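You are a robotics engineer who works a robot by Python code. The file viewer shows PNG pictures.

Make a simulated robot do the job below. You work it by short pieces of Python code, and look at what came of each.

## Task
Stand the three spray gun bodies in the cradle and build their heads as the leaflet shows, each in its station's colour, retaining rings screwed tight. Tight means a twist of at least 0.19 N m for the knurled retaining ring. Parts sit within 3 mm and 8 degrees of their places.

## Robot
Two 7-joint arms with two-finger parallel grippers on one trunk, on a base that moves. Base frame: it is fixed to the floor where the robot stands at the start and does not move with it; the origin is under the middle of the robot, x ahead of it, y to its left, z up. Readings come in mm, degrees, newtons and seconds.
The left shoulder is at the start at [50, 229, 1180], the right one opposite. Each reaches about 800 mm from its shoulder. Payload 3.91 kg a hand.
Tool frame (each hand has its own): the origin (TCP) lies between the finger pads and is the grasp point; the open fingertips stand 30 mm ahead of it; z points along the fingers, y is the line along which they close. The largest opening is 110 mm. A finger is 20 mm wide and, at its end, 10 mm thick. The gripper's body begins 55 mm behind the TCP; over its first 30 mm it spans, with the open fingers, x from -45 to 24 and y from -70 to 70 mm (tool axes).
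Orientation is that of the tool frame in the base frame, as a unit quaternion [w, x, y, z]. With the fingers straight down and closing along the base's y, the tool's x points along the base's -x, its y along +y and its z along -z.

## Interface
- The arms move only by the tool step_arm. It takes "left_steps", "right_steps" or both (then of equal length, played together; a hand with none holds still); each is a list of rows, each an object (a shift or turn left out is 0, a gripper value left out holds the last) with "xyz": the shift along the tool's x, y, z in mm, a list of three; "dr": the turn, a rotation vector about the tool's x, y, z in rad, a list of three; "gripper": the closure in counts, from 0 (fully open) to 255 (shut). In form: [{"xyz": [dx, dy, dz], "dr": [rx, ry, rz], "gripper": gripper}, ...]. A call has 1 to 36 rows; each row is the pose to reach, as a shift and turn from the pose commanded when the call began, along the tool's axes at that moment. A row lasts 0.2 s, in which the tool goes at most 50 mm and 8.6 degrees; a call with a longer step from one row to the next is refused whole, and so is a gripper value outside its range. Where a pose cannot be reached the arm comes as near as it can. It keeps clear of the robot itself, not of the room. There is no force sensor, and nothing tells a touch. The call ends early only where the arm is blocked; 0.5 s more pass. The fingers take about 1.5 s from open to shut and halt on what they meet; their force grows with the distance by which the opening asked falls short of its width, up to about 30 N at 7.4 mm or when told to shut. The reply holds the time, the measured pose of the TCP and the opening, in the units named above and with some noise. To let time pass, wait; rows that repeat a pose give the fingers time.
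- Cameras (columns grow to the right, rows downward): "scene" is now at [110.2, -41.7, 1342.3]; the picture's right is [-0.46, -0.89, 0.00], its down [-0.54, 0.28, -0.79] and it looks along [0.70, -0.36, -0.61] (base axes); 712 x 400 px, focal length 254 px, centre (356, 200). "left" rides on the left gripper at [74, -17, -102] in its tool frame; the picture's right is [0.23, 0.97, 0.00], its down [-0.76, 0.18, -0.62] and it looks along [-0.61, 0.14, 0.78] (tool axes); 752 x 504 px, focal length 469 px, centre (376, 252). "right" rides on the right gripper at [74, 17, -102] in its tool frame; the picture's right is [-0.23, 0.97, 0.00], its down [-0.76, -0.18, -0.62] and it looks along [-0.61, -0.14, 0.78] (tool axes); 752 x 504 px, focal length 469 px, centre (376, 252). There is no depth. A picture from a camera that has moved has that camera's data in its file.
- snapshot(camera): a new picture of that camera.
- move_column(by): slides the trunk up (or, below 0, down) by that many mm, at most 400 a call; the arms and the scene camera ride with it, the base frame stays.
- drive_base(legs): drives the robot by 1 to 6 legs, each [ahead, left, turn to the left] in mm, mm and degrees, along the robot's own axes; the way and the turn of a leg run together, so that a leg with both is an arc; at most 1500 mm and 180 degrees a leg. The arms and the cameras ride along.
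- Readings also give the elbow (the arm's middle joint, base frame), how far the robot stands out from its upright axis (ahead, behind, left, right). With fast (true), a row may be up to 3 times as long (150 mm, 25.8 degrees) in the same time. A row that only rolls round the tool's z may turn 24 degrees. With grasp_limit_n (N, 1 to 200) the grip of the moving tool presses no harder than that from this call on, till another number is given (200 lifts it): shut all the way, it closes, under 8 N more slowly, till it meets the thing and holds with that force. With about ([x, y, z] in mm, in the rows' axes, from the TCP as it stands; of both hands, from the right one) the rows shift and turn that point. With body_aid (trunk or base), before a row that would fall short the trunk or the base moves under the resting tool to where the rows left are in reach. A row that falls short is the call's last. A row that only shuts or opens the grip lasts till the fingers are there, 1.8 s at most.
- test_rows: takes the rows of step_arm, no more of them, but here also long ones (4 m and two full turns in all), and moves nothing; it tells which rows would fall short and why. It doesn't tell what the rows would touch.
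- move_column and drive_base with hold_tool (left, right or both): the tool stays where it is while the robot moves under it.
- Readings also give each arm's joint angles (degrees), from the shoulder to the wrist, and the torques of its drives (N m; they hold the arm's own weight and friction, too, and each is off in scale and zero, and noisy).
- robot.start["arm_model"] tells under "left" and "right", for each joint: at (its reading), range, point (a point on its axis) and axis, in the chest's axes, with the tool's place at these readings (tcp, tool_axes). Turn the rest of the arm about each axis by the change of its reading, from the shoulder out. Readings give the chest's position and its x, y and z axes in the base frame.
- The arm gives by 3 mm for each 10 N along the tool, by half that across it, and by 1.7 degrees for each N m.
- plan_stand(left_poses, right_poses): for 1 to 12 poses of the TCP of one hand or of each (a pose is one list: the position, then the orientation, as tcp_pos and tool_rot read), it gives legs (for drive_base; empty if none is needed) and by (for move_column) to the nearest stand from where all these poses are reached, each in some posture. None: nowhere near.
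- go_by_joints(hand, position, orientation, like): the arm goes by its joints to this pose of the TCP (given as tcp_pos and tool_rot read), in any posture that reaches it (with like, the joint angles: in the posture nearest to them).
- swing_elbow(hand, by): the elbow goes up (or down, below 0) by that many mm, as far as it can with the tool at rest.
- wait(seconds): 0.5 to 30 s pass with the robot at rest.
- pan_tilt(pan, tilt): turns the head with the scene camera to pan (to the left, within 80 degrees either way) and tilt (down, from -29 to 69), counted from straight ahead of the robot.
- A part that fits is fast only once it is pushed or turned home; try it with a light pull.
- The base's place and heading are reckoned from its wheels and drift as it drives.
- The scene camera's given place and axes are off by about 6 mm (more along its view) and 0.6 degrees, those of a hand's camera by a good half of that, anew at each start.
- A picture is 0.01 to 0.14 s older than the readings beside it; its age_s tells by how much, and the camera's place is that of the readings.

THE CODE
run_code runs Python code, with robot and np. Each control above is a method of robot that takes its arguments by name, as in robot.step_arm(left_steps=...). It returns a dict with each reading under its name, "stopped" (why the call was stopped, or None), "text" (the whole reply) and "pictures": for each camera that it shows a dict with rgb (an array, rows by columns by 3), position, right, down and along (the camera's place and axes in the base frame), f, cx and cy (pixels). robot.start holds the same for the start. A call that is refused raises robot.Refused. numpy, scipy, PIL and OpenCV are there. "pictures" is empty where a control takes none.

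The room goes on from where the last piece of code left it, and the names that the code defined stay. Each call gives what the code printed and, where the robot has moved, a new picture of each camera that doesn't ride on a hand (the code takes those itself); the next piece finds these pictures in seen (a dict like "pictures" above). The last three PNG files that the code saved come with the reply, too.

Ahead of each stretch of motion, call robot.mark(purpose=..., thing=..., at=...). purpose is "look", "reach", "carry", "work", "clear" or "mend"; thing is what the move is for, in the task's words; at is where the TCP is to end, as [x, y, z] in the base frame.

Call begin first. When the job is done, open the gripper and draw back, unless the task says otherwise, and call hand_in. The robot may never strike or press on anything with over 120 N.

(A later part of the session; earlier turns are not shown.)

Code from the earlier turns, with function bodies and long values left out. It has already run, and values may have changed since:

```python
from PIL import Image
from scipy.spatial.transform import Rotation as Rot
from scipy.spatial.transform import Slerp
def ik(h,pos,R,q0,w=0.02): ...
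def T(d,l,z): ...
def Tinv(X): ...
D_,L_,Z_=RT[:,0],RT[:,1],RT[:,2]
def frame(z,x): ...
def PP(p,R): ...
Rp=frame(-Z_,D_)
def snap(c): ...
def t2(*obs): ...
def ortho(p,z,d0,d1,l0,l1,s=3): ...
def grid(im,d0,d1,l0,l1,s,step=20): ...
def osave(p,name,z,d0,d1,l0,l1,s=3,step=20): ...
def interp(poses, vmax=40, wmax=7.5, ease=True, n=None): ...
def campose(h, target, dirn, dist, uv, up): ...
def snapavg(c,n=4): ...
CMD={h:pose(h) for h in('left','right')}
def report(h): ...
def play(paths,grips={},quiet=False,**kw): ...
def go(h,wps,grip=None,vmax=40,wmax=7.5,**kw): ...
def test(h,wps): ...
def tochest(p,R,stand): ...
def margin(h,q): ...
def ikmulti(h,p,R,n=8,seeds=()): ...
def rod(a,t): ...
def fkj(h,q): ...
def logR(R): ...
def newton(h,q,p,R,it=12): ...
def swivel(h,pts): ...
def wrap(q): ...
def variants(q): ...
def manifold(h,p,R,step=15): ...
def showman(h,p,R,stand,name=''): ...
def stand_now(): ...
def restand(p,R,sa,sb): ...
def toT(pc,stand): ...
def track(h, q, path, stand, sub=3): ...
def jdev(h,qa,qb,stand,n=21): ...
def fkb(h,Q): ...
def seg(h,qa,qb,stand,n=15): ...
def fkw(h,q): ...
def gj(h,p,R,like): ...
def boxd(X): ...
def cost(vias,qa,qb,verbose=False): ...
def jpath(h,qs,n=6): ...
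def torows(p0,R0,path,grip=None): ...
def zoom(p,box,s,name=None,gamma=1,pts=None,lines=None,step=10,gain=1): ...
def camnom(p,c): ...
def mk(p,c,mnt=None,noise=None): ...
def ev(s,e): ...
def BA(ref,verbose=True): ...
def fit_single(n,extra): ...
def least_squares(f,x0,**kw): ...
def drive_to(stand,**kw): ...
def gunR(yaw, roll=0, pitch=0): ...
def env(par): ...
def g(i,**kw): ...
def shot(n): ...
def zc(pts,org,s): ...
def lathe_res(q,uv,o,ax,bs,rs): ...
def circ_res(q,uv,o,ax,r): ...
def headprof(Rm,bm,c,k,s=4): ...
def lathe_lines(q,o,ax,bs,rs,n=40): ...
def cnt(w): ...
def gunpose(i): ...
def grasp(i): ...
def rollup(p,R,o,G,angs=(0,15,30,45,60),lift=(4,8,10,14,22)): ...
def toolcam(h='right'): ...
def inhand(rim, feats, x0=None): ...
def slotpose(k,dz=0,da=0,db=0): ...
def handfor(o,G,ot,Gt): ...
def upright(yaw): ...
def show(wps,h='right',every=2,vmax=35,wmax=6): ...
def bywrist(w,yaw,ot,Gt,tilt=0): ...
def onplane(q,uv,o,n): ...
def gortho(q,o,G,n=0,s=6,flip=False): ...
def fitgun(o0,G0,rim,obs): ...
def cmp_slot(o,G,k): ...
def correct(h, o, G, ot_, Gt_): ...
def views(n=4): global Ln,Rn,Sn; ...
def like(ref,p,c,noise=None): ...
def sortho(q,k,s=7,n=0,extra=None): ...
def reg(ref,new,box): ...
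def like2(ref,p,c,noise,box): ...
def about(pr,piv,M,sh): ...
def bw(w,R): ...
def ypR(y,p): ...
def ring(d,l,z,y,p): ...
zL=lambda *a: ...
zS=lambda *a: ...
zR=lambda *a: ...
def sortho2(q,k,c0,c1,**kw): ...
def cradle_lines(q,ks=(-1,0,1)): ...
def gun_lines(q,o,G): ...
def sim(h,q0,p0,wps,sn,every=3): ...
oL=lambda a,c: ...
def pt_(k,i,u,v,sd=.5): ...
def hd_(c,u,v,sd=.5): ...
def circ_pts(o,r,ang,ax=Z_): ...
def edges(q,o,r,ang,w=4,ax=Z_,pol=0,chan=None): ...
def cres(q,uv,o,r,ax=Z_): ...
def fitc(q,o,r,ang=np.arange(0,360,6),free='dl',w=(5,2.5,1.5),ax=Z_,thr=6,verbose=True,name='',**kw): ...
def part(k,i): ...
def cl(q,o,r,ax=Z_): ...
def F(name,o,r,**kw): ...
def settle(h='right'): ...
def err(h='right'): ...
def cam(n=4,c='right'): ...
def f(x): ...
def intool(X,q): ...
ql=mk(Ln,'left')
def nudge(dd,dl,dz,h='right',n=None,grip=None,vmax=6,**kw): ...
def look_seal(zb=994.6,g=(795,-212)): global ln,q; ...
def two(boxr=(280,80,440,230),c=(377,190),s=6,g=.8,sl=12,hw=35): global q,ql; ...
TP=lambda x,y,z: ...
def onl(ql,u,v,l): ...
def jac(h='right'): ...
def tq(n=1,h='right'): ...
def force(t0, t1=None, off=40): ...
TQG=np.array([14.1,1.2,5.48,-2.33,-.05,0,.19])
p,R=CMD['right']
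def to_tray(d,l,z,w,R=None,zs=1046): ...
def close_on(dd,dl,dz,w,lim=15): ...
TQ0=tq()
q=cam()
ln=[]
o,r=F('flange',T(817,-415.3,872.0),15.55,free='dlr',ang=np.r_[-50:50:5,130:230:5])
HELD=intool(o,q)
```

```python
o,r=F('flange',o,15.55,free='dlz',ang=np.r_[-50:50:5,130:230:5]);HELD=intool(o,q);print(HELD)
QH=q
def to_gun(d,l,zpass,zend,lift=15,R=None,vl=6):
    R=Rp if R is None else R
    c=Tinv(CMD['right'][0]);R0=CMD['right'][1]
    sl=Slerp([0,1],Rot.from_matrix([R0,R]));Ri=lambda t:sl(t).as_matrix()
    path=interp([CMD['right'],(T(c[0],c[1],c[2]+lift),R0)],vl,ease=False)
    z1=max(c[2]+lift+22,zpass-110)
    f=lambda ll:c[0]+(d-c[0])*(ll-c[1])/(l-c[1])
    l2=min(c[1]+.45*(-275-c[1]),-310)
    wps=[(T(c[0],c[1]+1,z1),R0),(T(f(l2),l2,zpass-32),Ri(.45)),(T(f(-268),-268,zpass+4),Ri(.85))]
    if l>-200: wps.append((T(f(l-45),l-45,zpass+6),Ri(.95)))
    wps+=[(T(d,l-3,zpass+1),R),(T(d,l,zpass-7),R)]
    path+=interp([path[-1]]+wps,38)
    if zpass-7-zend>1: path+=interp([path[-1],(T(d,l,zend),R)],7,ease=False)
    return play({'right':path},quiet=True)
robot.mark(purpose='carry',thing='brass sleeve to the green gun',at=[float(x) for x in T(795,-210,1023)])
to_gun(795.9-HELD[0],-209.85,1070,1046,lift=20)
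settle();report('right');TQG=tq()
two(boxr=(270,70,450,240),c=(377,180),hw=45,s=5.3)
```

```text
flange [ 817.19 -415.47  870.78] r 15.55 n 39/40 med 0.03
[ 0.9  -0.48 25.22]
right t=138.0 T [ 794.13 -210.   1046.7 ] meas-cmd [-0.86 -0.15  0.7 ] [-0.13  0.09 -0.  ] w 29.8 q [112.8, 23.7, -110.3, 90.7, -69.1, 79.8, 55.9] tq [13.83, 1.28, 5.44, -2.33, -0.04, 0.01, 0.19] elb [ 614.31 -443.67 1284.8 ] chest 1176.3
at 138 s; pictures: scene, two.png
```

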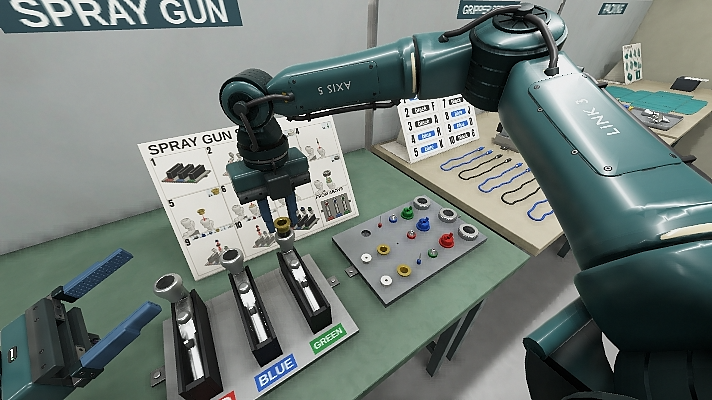

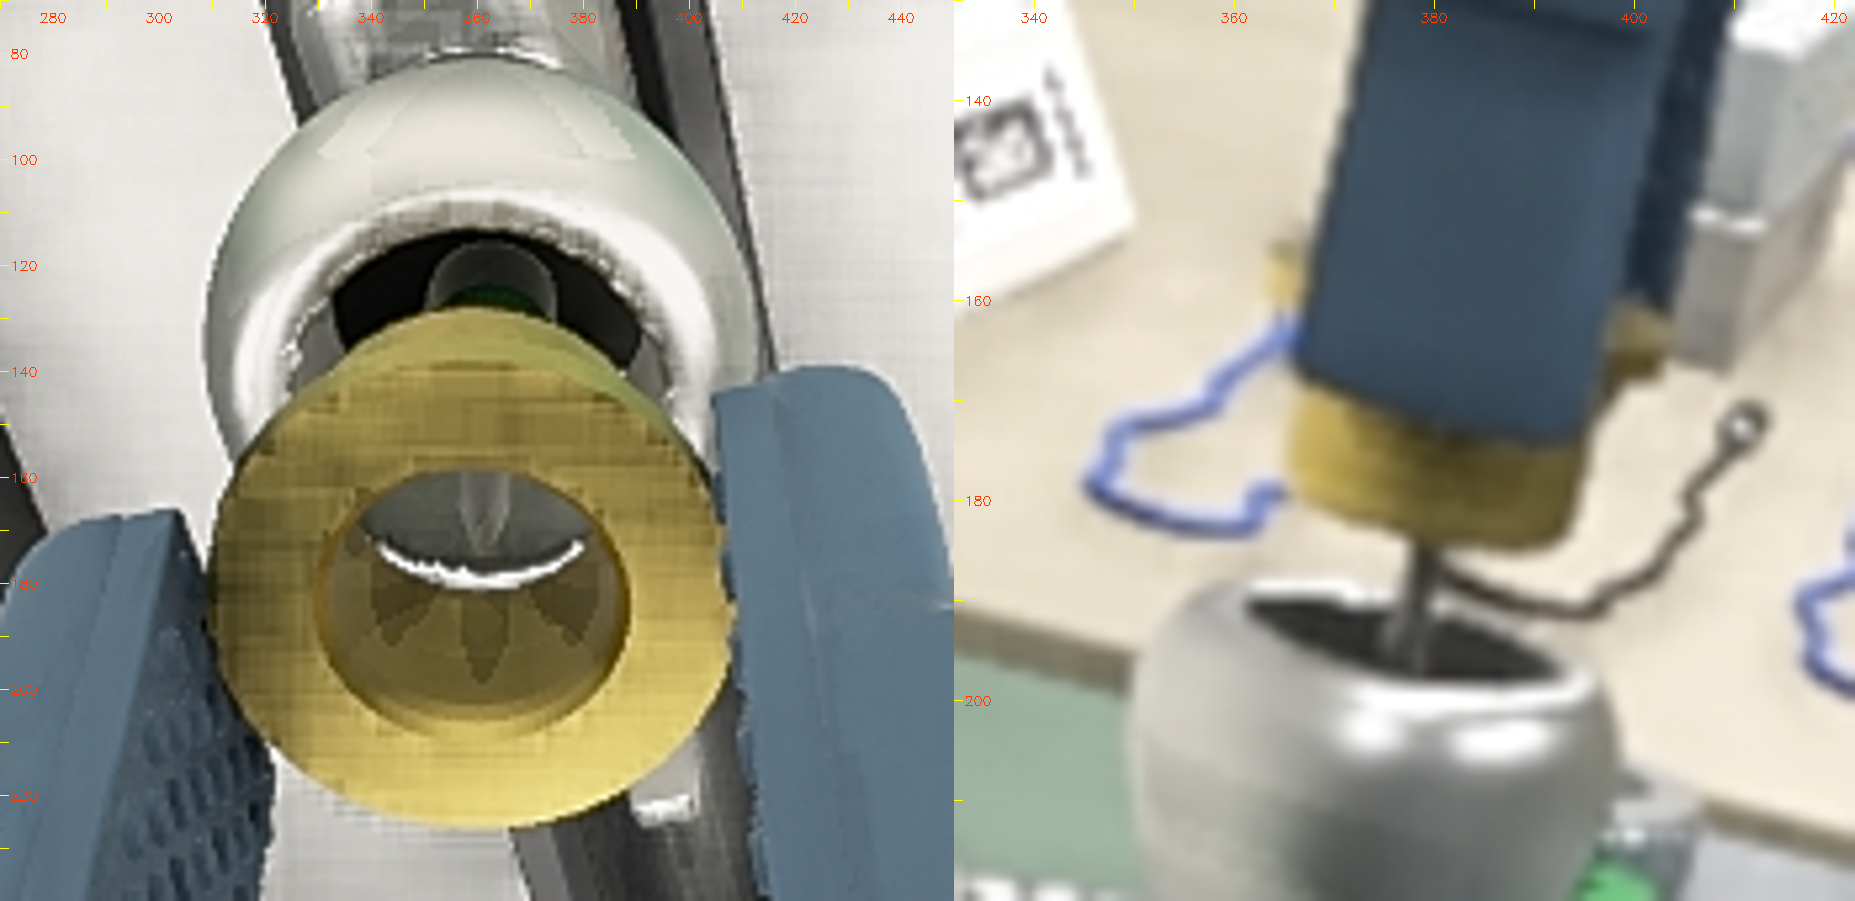

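```python
ln=[];p,R=q['tcp'];fl=p+R@HELD;print('flange pred',Tinv(fl))
o,r=F('flange',fl,15.55,free='dl',ang=np.r_[-50:50:5,130:230:5])
b,rb=F('bore',T(795,-210,994.6),12.4,free='dl',pol=1,ang=np.r_[-62:88:3],w=(4,2.5,1.5))
sb,rs=F('sleeve bottom',o-17*Z_,11.3,free='z',ang=np.r_[-30:50:4],chan=(-1,-1,0),w=(3,2,1.5))
print('need',Tinv(b-o))
zoom(q,(290,90,430,230),7,'r.png',lines=ln)
for nm,uv in dict(flange=(384.2,161),bot=(379.6,179.5),bore=(376.3,193.8)).items(): print(nm,Tinv(onl(ql,*uv,-211)))
```

```text
flange pred [ 795.   -209.57 1021.48]
flange [ 794.99 -209.61 1021.48] r 15.55 n 33/40 med 0.04
bore [ 794.94 -209.28  994.6 ] r 12.40 n 41/50 med 0.10
sleeve bottom [ 794.99 -209.61 1004.64] r 11.30 n 18/20 med 0.08
need [ -0.04   0.34 -26.88]
flange [ 795.93 -211.   1019.86]
bot [ 796.44 -211.   1005.65]
bore [ 796.65 -211.    994.42]
at 138 s; pictures: r.png
```

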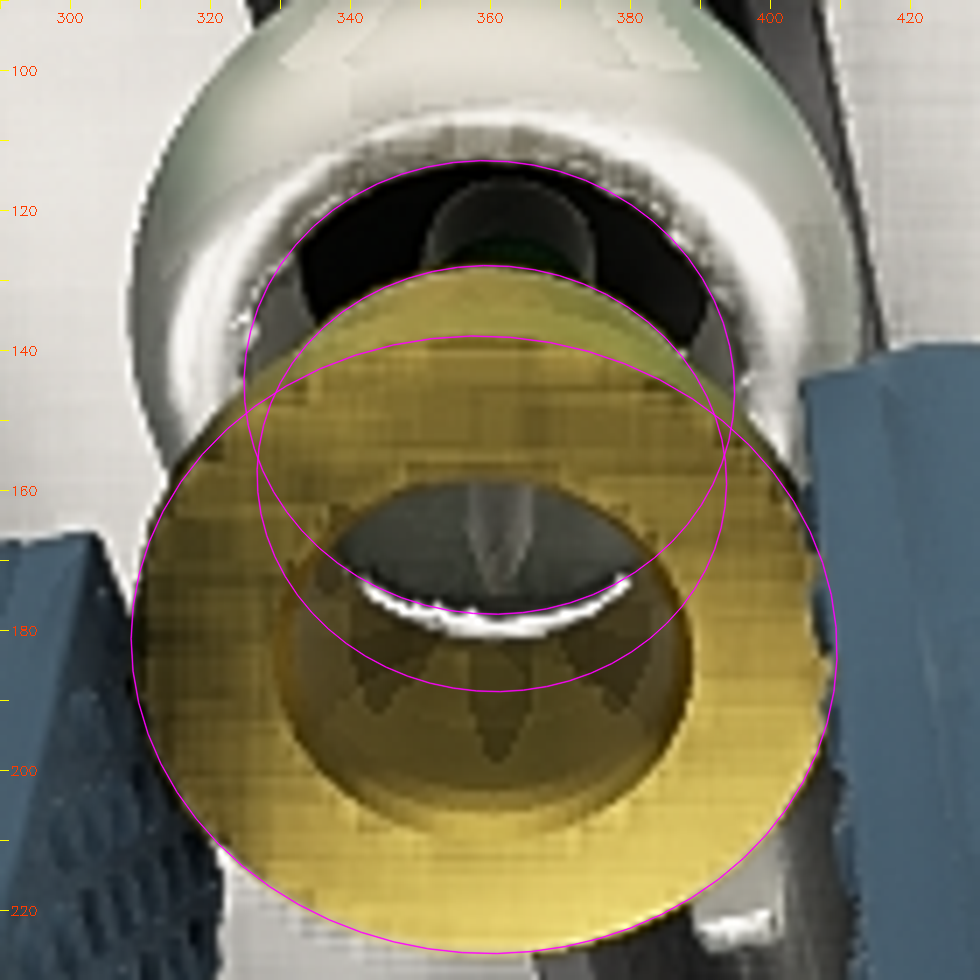

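```python
p,R=CMD['right']
path=interp([(p,R),(p+T(0.1,.25,-7),R),(p+T(0.1,.25,-22.5),R)],4.5,ease=False)
play({'right':path},quiet=True);settle();report('right');print(force(TQG))
two(boxr=(270,70,450,240),c=(377,180),hw=45,s=5.3)
```

```text
right t=139.9 T [ 793.86 -210.73 1025.3 ] meas-cmd [-1.24 -1.13  1.8 ] [-0.11 -0.02 -0.  ] w 30.0 q [110.8, 23.6, -111.3, 91.3, -70.9, 77.6, 56.6] tq [11.59, 0.81, 3.9, -2.19, -0.34, -0.29, 0.21] elb [ 618.36 -446.51 1274.2 ] chest 1176.3
[-1.8 -0.4  6. ]
at 140 s; pictures: scene, two.png
```

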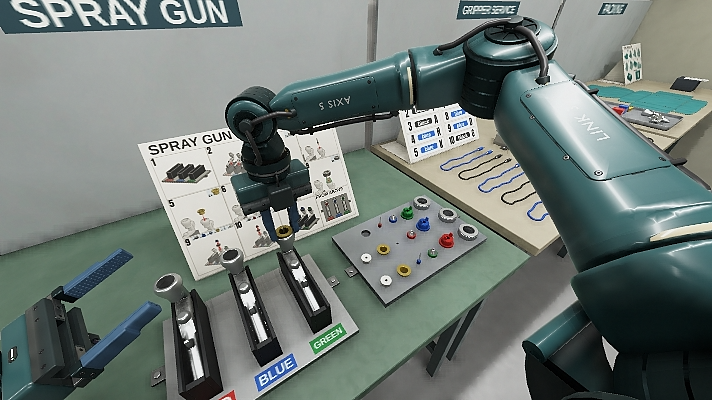

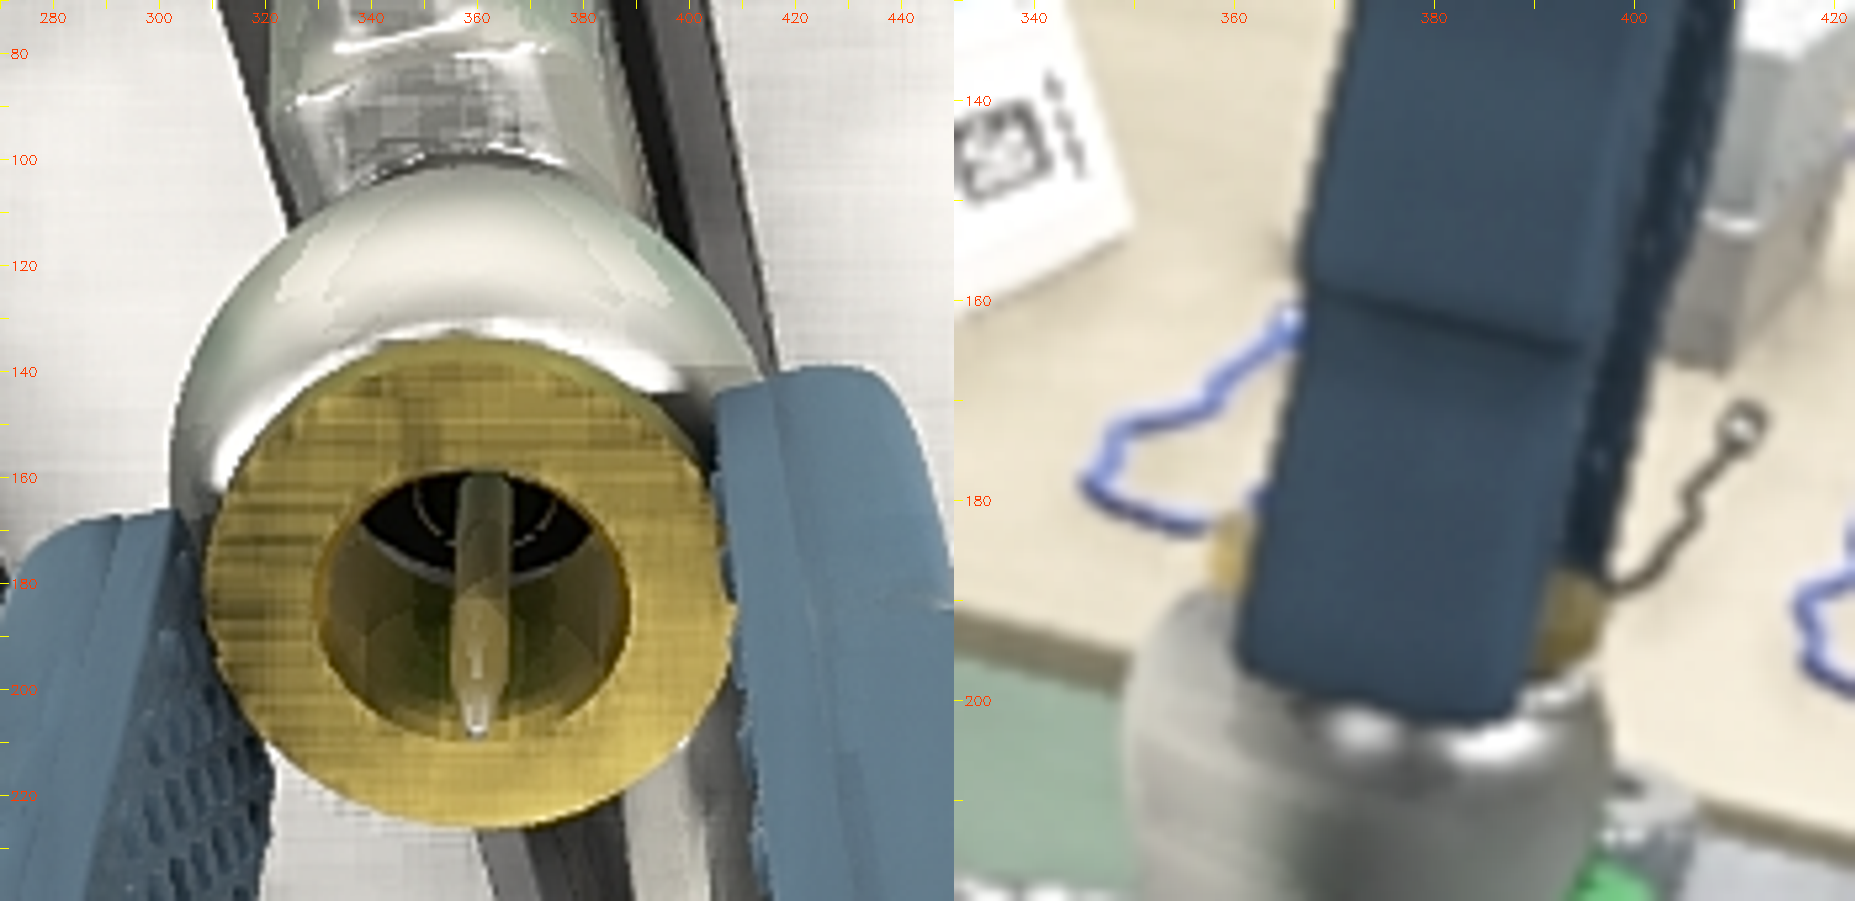

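```python
robot.mark(purpose='clear',thing='brass sleeve in the green gun',at=[float(x) for x in T(795,-210,1045)])
p,R=CMD['right']
play({'right':[(p+T(0,0,1.5),R),(p+T(0,0,2),R)]},{'right':cnt(39)});print(force(TQG))
two(boxr=(270,70,450,240),c=(377,180),hw=45,s=5.3)
```

```text
right t=140.9 T [ 794.53 -212.08 1024.7 ] meas-cmd [-0.56 -2.48 -0.8 ] [-0.11 -0.02  0.11] w 39.1 q [110.8, 23.8, -111.3, 91.5, -71.0, 77.6, 56.5] tq [14.25, 1.22, 5.55, -2.16, -0.05, -0.01, 0.19] elb [ 613.51 -445.64 1272.9 ] chest 1176.3
[ 0.  -0.1 -0.4]
at 141 s; pictures: scene, two.png
```

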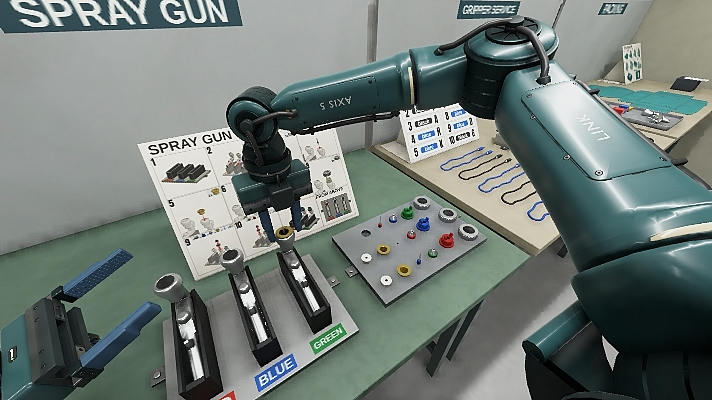

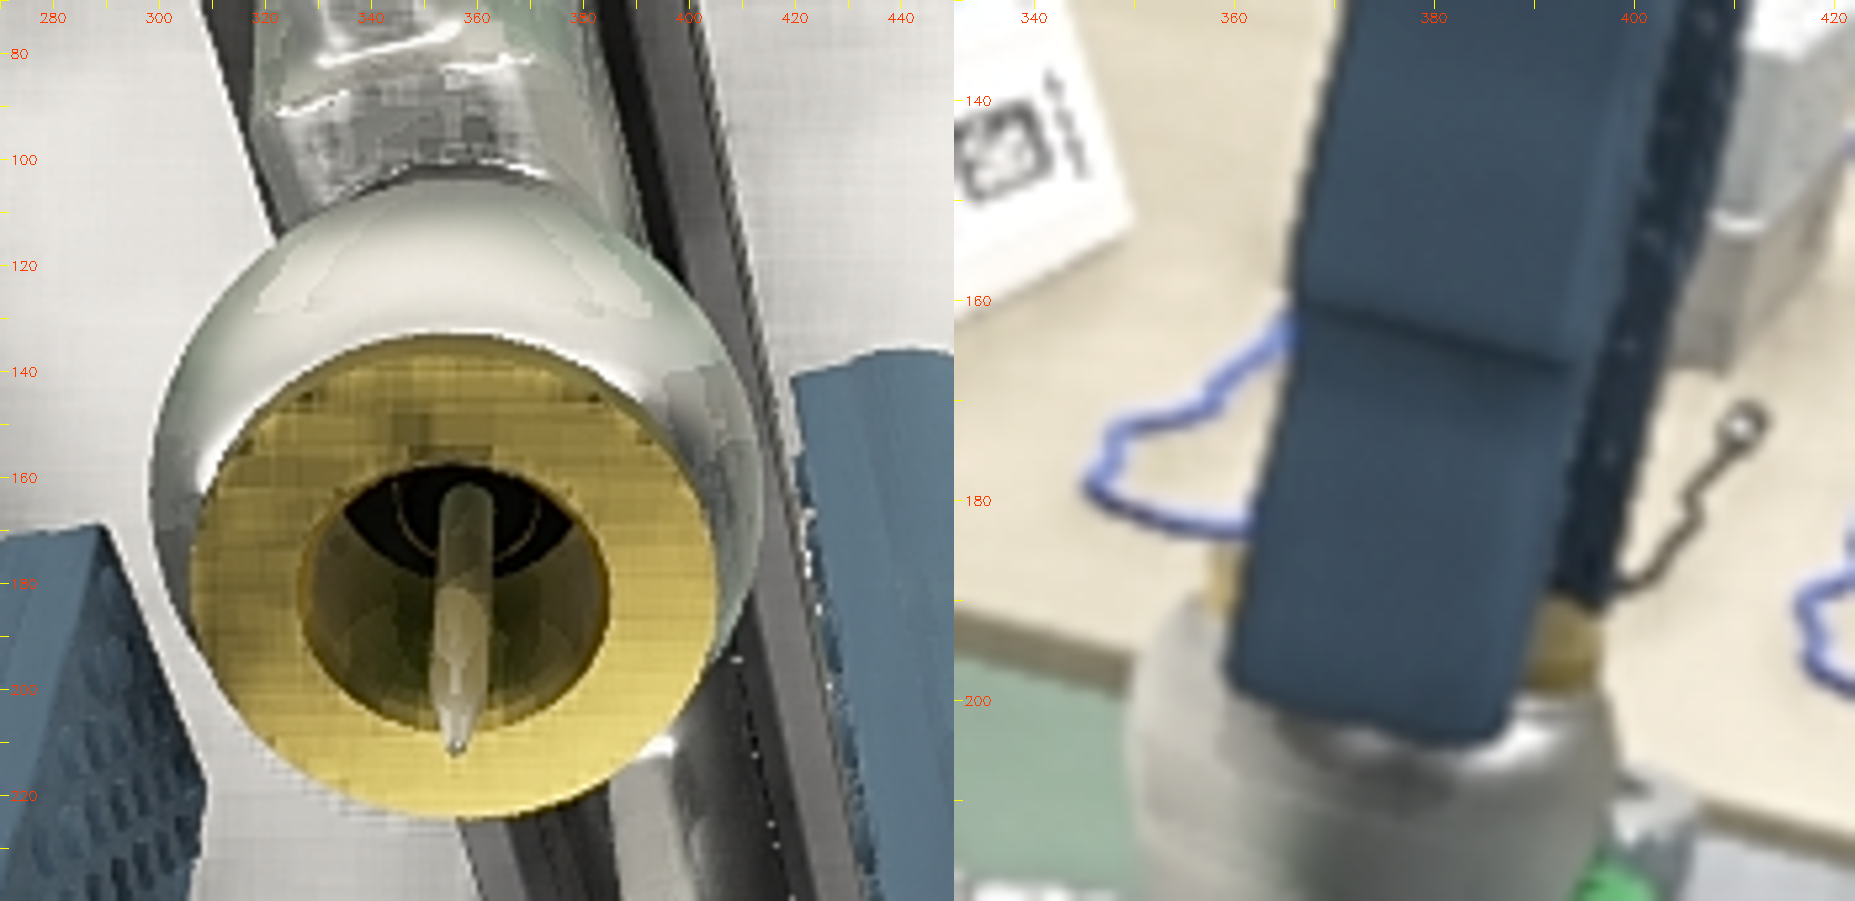

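```python
robot.mark(purpose='reach',thing='green nozzle',at=[float(x) for x in T(674.6,-505.9,900)])
def to_tray(d,l,z,w,R=None,zs=1052,w0=None):
    R=Rp if R is None else R
    c=Tinv(CMD['right'][0]);R0=CMD['right'][1]
    sl=Slerp([0,1],Rot.from_matrix([R0,R]));Ri=lambda t:sl(t).as_matrix()
    zt=max(c[2],zs)
    l1=min(-285,c[1]-40) if c[1]<-150 else -270
    f=(l1-c[1])/(l-c[1])
    path=interp([CMD['right'],(T(c[0],c[1],zs-4),R0)],13,ease=False) if c[2]<zs-6 else []
    n0=len(path)
    wps=[path[-1] if path else CMD['right']]
    if path: wps.append((T(c[0]+(d-c[0])*.02,c[1]-8,zs+6),R0))
    wps+=[(T(c[0]+(d-c[0])*f,l1,zt+8),Ri(f*.9)),(T(d+(c[0]-d)*.06,l+16,984),Ri(.97)),(T(d,l,945),R),(T(d,l,z+14),R)]
    path+=interp(wps,38,ease=False)
    path+=[(T(d,l,z+6),R),(T(d,l,z+1.5),R),(T(d,l,z),R)]
    g=[None]*(n0+1)+[cnt(w)]*(len(path)-n0-1)
    return play({'right':path},{'right':g},quiet=True)
to_tray(674.4,-504.2,900.3,30)
settle();report('right')
q=cam();ql=cam(6,'left');ln=[]
o=T(674.6,-505.9,873.5)
a=zoom(q,(280,100,450,260),5.6,lines=[cl(q,o,10.95)],gamma=.8);b=zoom(ql,(340,160,410,230),12.8)
Image.fromarray(np.hstack([a[:896],b[:896]])).save('two.png')
```

```text
right t=144.8 T [ 672.16 -505.4   901.1 ] meas-cmd [-2.24 -1.2   0.8 ] [ 0.04 -0.23 -0.  ] w 30.8 q [107.2, 76.4, -125.6, 110.0, -92.9, 70.8, 27.4] tq [8.0, -2.63, 5.52, -0.52, -0.04, -0.04, 0.19] elb [ 411.59 -618.5  1188.4 ] chest 1174.8
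at 145 s; pictures: scene, two.png
```

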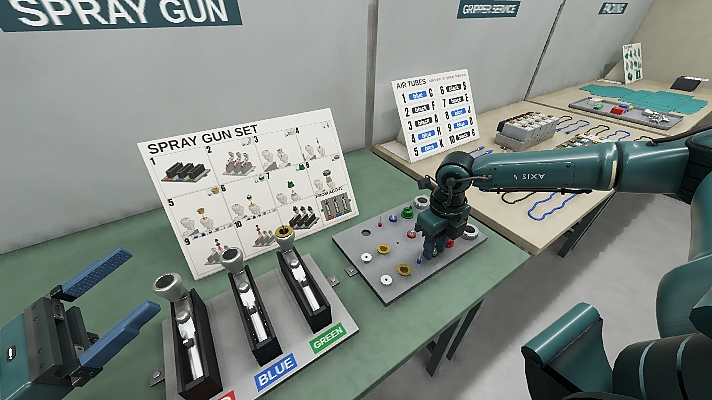

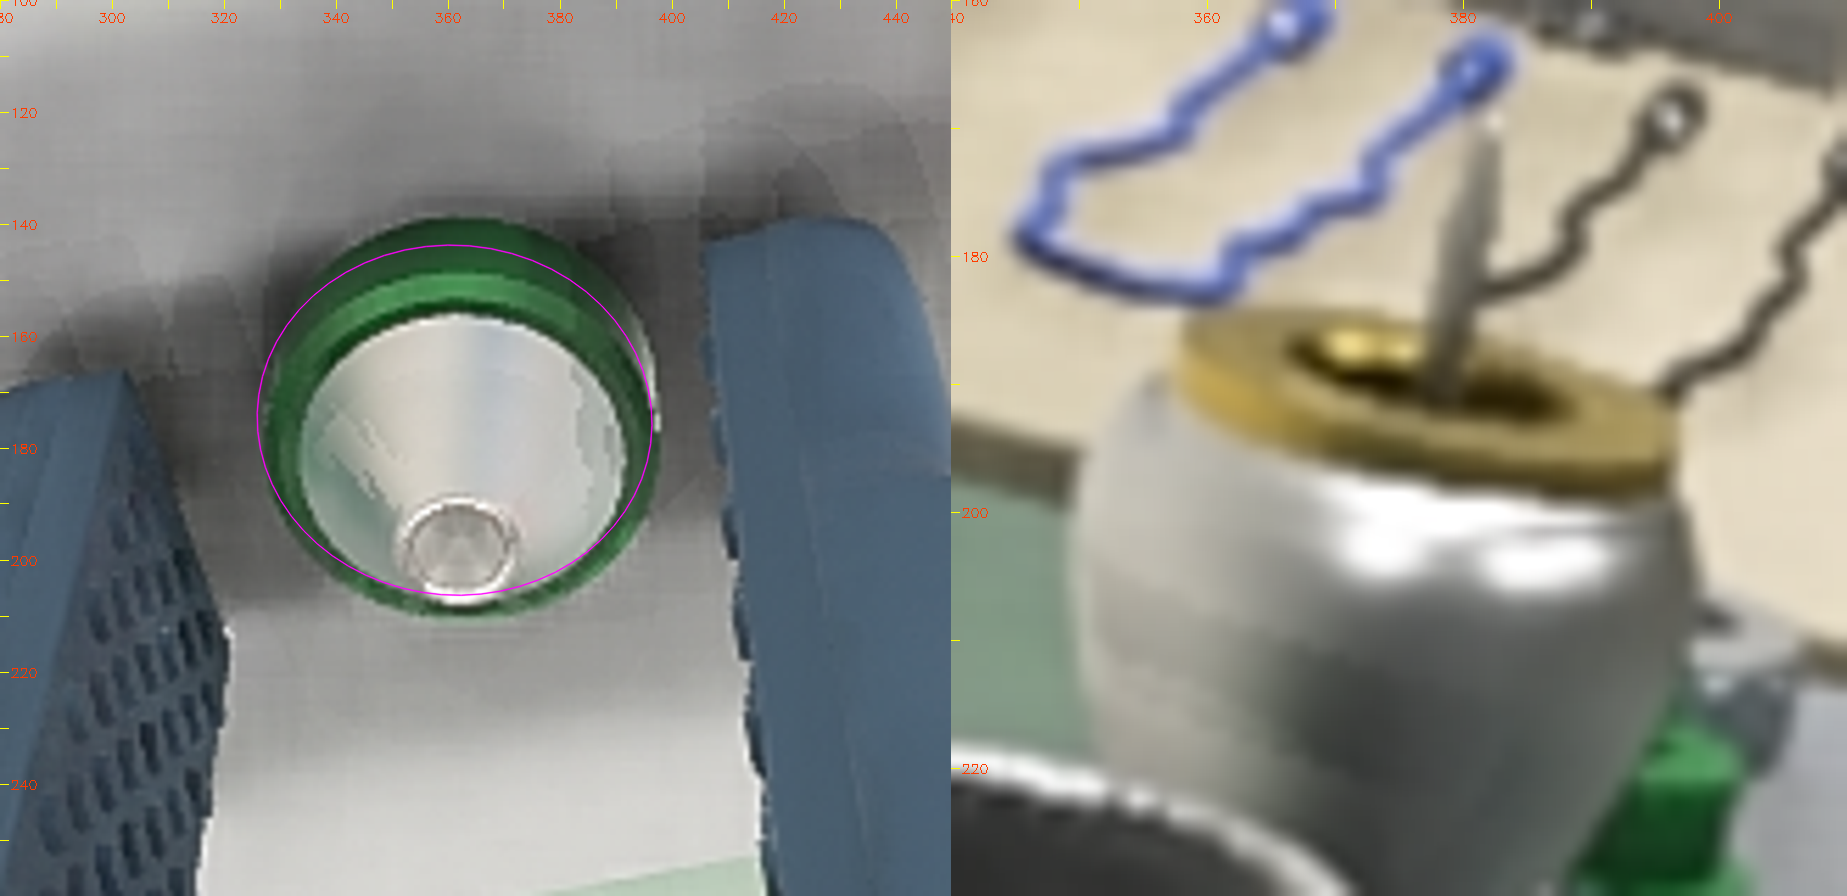

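```python
ln=[]
G=(1,-2,1)
o,r=F('collar top',T(673.2,-506,873.5),10.95,free='dlr',ang=np.r_[100:280:5],w=(4,2.5,1.5))
o1,r1=F('collar top far',o,r,free='z',ang=np.r_[-45:60:5],chan=(-1,-1,-1),w=(2.5,1.5))
ob,rb=F('collar bottom',o-7*Z_,r,free='z',ang=np.r_[-60:70:5],chan=(1,0,1),w=(4,2.5,1.5))
oc,rc=F('cone base',o+1*Z_,9,free='dlr',chan=(-1,0,-1),w=(4,2.5,1.5))
ot,rt=F('tip',o+9.6*Z_,2.7,free='dlr',pol=0,w=(2,1.5))
for x in (o,oc,ot,ob): print(intool(x,q))
zoom(q,(310,125,415,225),9,'r.png',lines=ln,gamma=.7)
```

```text
collar top [ 673.22 -506.63  873.5 ] r 10.27 n 26/36 med 0.14
collar top far [ 673.22 -506.63  872.96] r 10.27 n 12/21 med 0.16
collar bottom [ 673.22 -506.63  865.94] r 10.27 n 11/26 med 0.20
cone base [ 672.87 -505.93  874.5 ] r 9.06 n 60/60 med 0.04
tip [ 672.48 -506.26  883.1 ] r 2.82 n 41/60 med 0.14
[ 0.95  1.25 27.6 ]
[ 0.6   0.55 26.6 ]
[ 0.25  0.88 18.  ]
[ 0.92  1.26 35.16]
at 145 s; pictures: r.png
```

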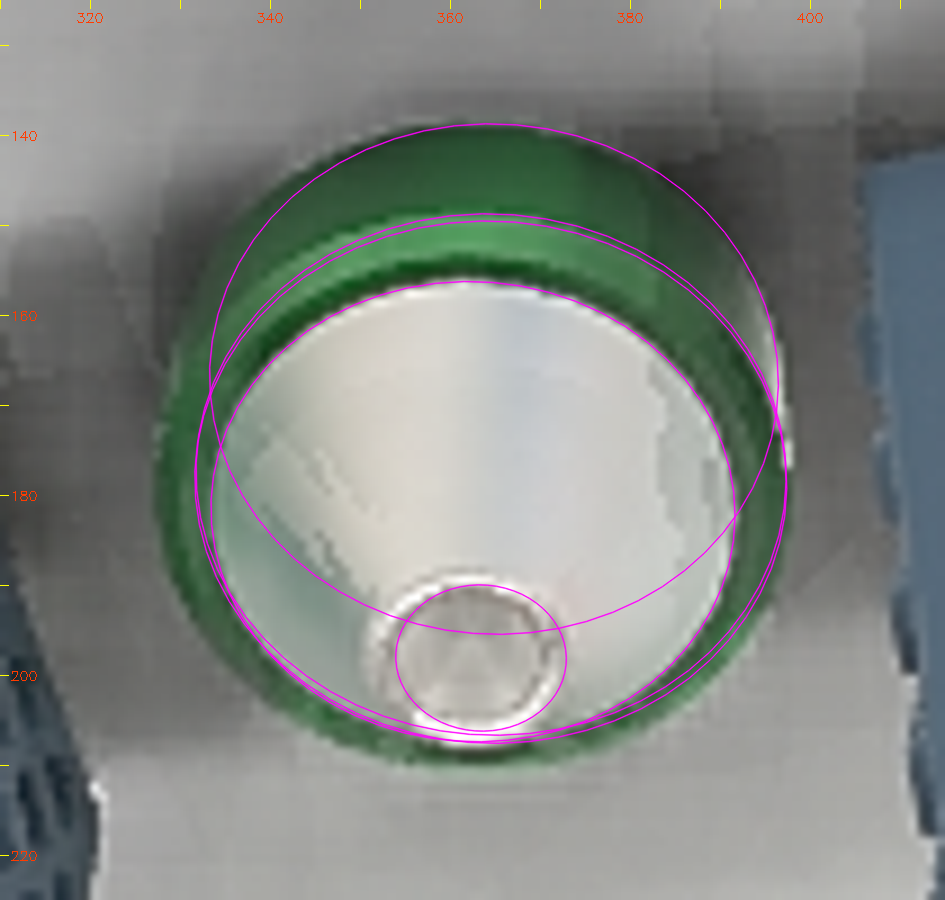

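```python
TQ0=tq()
close_on(0.3,-.8,-3.0,30,20);print(force(TQ0))
q=cam();ln=[]
oc,rc=F('cone base',oc,9.06,free='dlr',chan=(-1,0,-1),w=(5,2.5,1.5),ang=np.r_[-70:70:5,110:250:5])
oc,rc=F('cone base',oc,9.06,free='dlz',chan=(-1,0,-1),w=(2.5,1.5),ang=np.r_[-70:70:5,110:250:5])
HELD=intool(oc,q);print(HELD)
ob,rb=F('collar bottom',oc-8.7*Z_,11,free='z',ang=np.r_[-60:70:5],chan=(1,0,1),w=(4,2.5,1.5));print(intool(ob,q))
zoom(q,(290,115,435,235),8,'r.png',lines=ln[1:],gamma=.7)
```

```text
right t=145.9 T [ 673.62 -505.96  897.9 ] meas-cmd [-1.08 -0.96  0.6 ] [ 0.04 -0.23  0.11] w 21.2 q [106.6, 76.3, -125.7, 109.6, -93.0, 70.2, 27.1] tq [8.05, -2.29, 5.56, -0.73, -0.01, 0.01, 0.16] elb [ 413.65 -619.27 1188.6 ] chest 1174.8
[ 0.2  0.2 -0.3]
cone base [ 673.48 -505.55  874.5 ] r 9.10 n 55/56 med 0.03
cone base [ 673.84 -505.65  875.12] r 9.06 n 55/56 med 0.03
[ 0.13 -0.29 22.78]
collar bottom [ 673.84 -505.65  867.08] r 11.00 n 15/26 med 0.04
[ 0.09 -0.28 30.82]
at 146 s; pictures: scene, r.png
```

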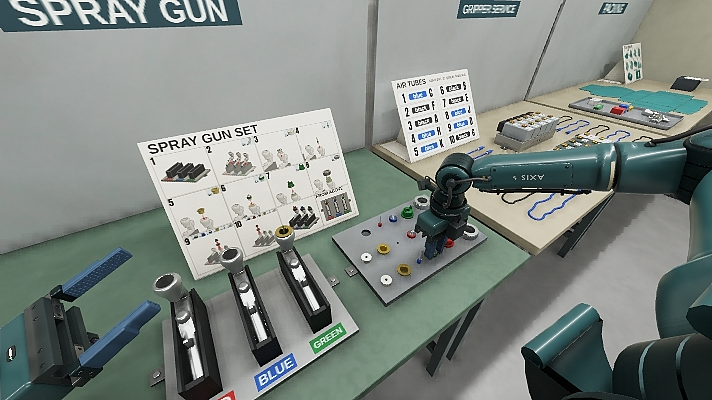

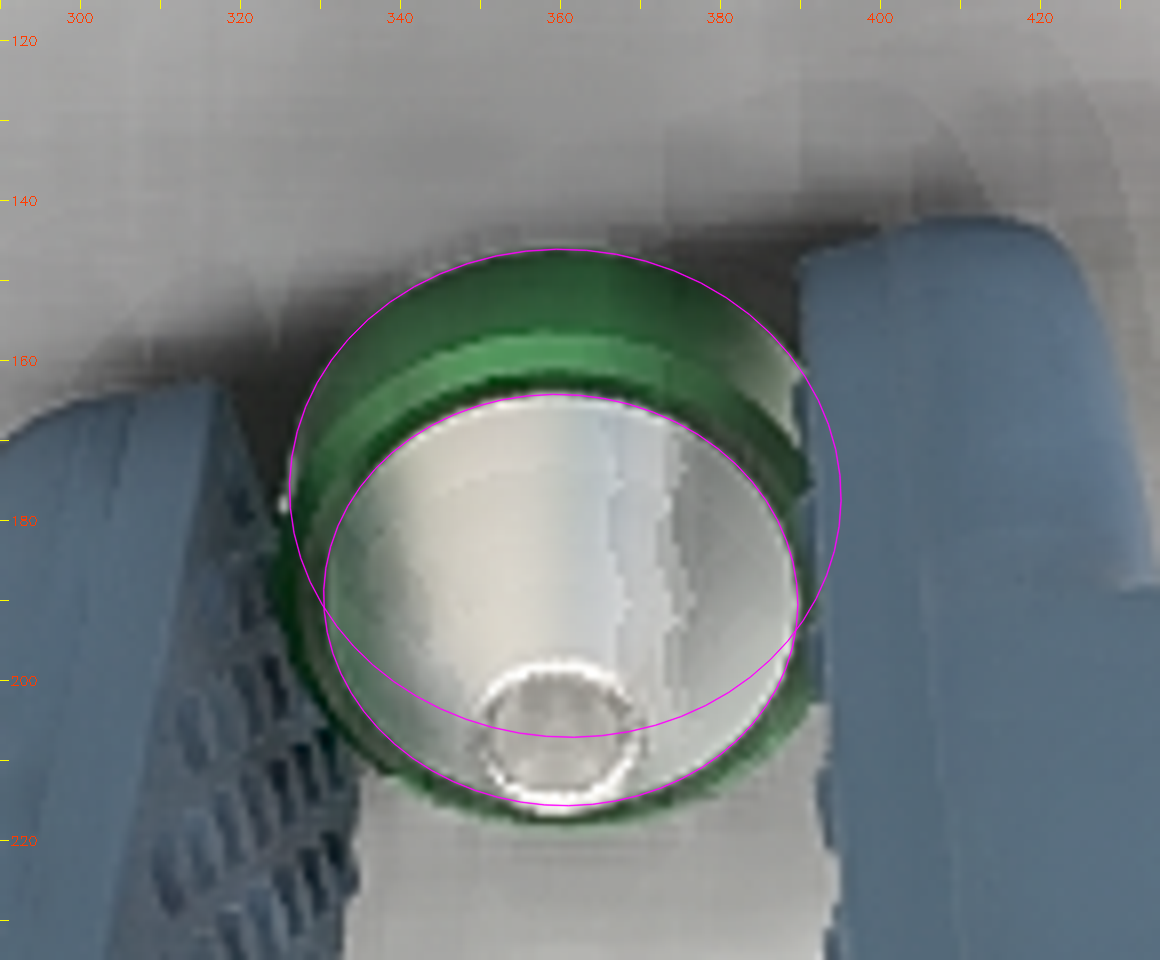

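```python
robot.mark(purpose='carry',thing='green nozzle to the green gun',at=[float(x) for x in T(795.8,-210,1029)])
to_gun(795.9-HELD[0],-209.7,1070,1060,lift=15)
settle();report('right');TQG=tq()
two(boxr=(270,70,450,240),c=(377,170),hw=45,s=5.3)
```

```text
right t=150.1 T [ 795.94 -210.64 1057.6 ] meas-cmd [ 0.17 -0.94 -2.4 ] [-0.34 -0.06  0.11] w 21.2 q [111.3, 24.2, -106.3, 89.8, -70.6, 83.4, 56.1] tq [14.51, 1.51, 5.72, -2.2, -0.06, 0.03, 0.22] elb [ 615.87 -447.26 1275.  ] chest 1176.3
at 150 s; pictures: scene, two.png
```

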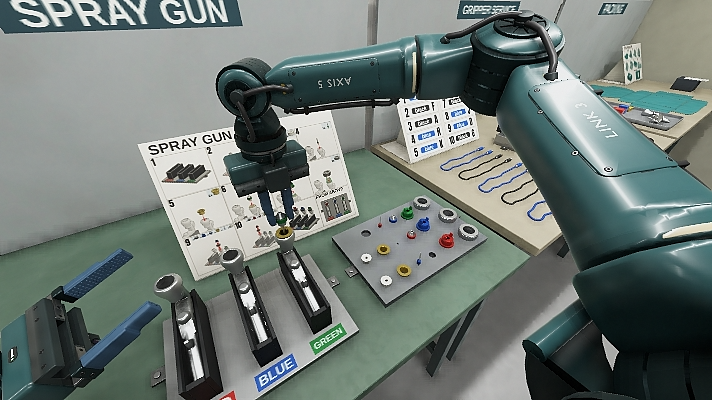

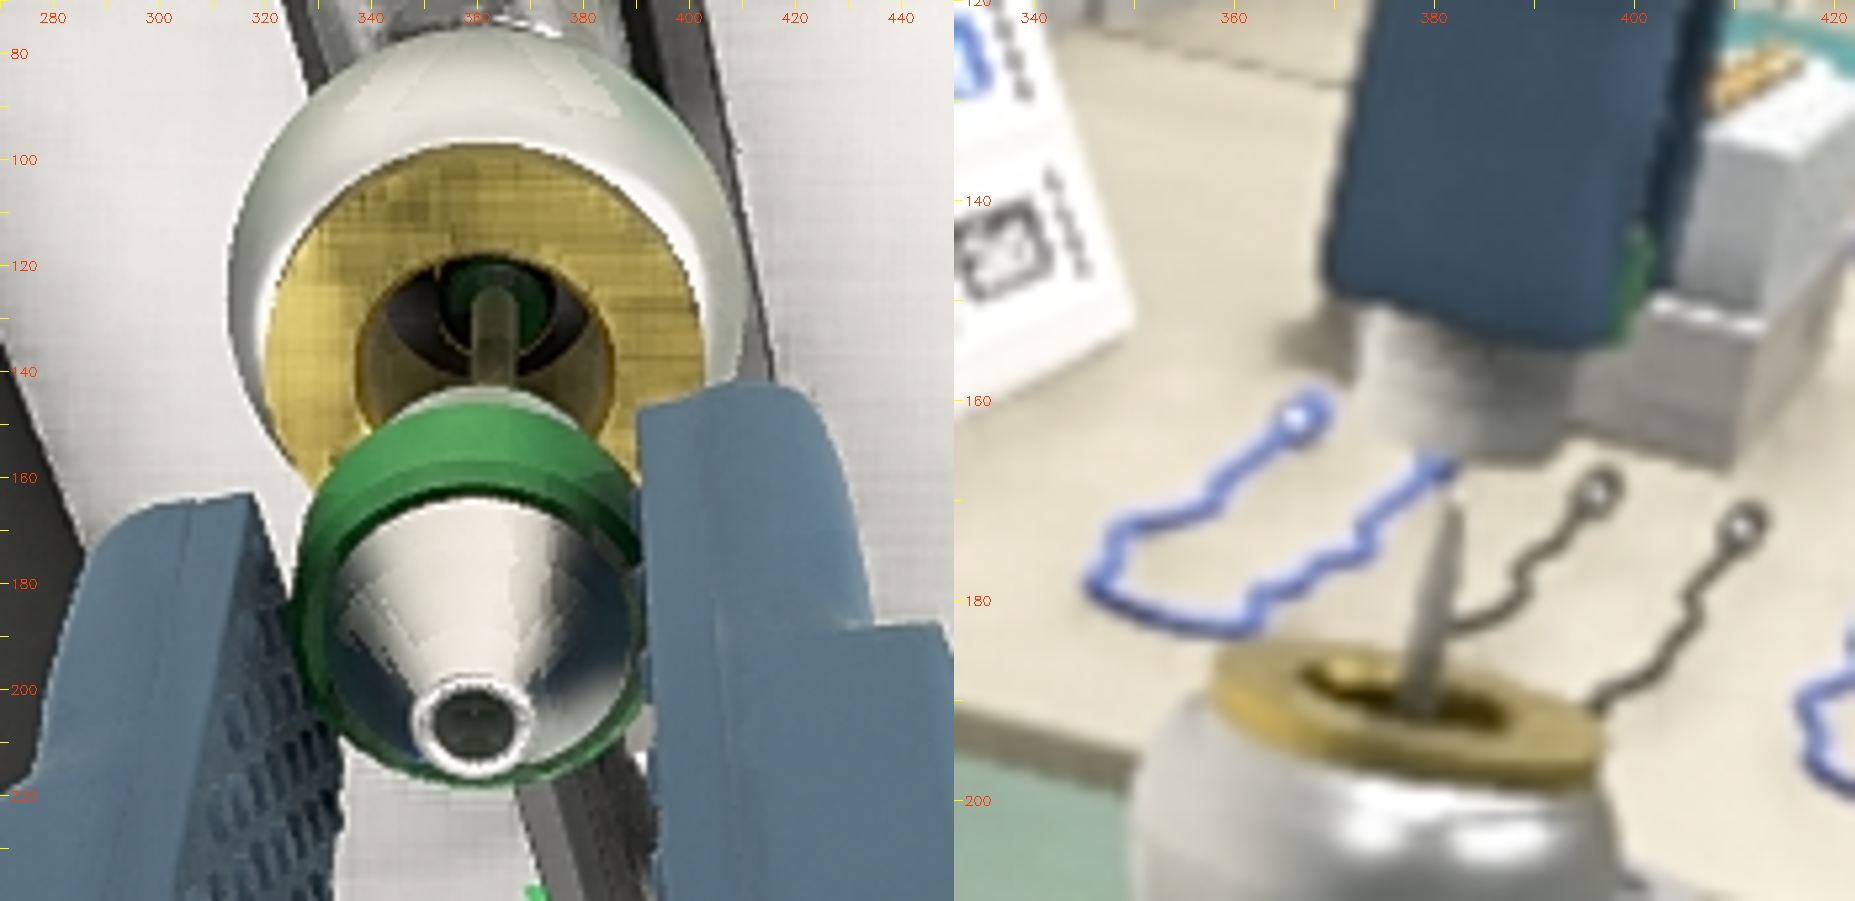

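```python
ln=[];p,R=q['tcp'];cp=p+R@HELD;print('cone pred',Tinv(cp))
oc,rc=F('cone base',cp,9.06,free='dl',chan=(-1,0,-1),w=(2.5,1.5),ang=np.r_[-70:70:5])
fl,rf=F('flange',T(796,-210,997.6),15.55,free='dlr',ang=np.r_[-60:-25:3,40:130:3],chan=(1,1,-2) ,w=(4,2.5,1.5))
sb,rs=F('sleeve bore',T(796,-210,997.6),9.15,free='dlr',ang=np.r_[-90:120:4],chan=(1,1,0),w=(4,2.5,1.5))
sb,rs=F('sleeve bore',sb,9.15,free='dlz',ang=np.r_[-90:120:4],chan=(1,1,0),w=(2.5,1.5))
print('need',Tinv(sb-cp))
zoom(q,(300,85,420,225),7,'r.png',lines=ln)
for nm,uv in dict(stubL=(372,159),stubR=(393.5,163.5),stub=(382.7,162),tip=(382,169),flange=(376.8,189.3)).items(): print(nm,Tinv(onl(ql,*uv,-211)))
```

```text
cone pred [ 796.09 -210.49 1034.82]
cone base [ 796.16 -210.56 1034.82] r 9.06 n 22/28 med 0.05
flange [ 796.  -210.   997.6] r 15.55 n 0/42 med nan
sleeve bore [ 795.01 -210.19  997.6 ] r 9.20 n 46/53 med 0.05
sleeve bore [ 795.47 -210.32  998.63] r 9.15 n 46/53 med 0.05
need [ -0.62   0.17 -36.19]
stubL [ 805.5  -211.   1019.19]
stubR [ 789.08 -211.   1019.71]
stub [ 797.19 -211.   1018.91]
tip [ 796.61 -211.   1013.75]
flange [ 797.28 -211.    997.9 ]
at 150 s; pictures: r.png
```

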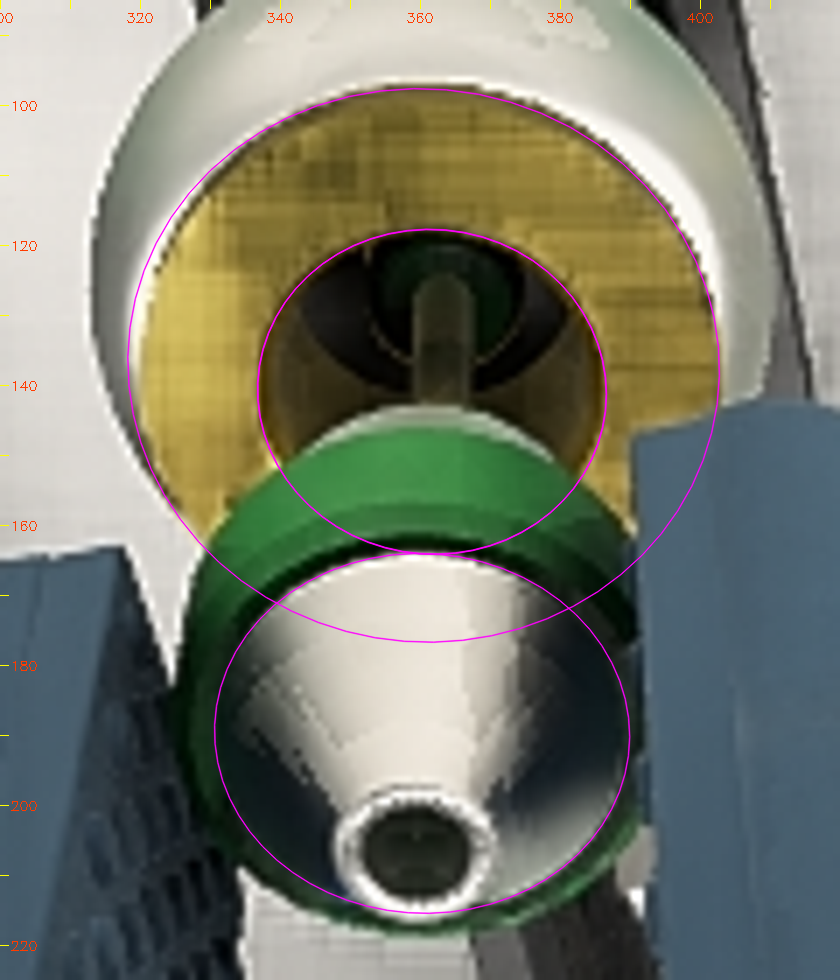

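```python
ql=cam(12,'left');qR=q;q=ql;ln=[]
f1,_=F('flange top',T(797,-211,997.6),15.55,free='dz',ang=np.r_[180:360:5],chan=(0,0,1),w=(2,1.5))
f2,_=F('flange bot',T(797,-211,994.6),15.55,free='dz',ang=np.r_[0:180:5],chan=(-1,-1,2),w=(2,1.5),thr=2)
f3,_=F('sl bore',T(797,-211,997.6),8.9,free='dz',ang=np.r_[0:360:6],pol=1,w=(1.5,1.2))
ln.append(cl(q,T(797.2,-211,1019.2),8.2));ln.append(cl(q,T(797.2,-211,1028.2),11))
a=zoom(q,(350,135,410,205),14,lines=ln);b=zoom(q,(350,135,410,205),14)
Image.fromarray(np.hstack([a,b])).save('two.png');q=qR
```

```text
flange top [ 796.89 -211.    997.63] r 15.55 n 21/36 med 0.18
flange bot [ 796.77 -211.    995.51] r 15.55 n 15/36 med 0.30
sl bore [ 796.71 -211.    997.76] r 8.90 n 39/60 med 0.18
at 150 s; pictures: two.png
```

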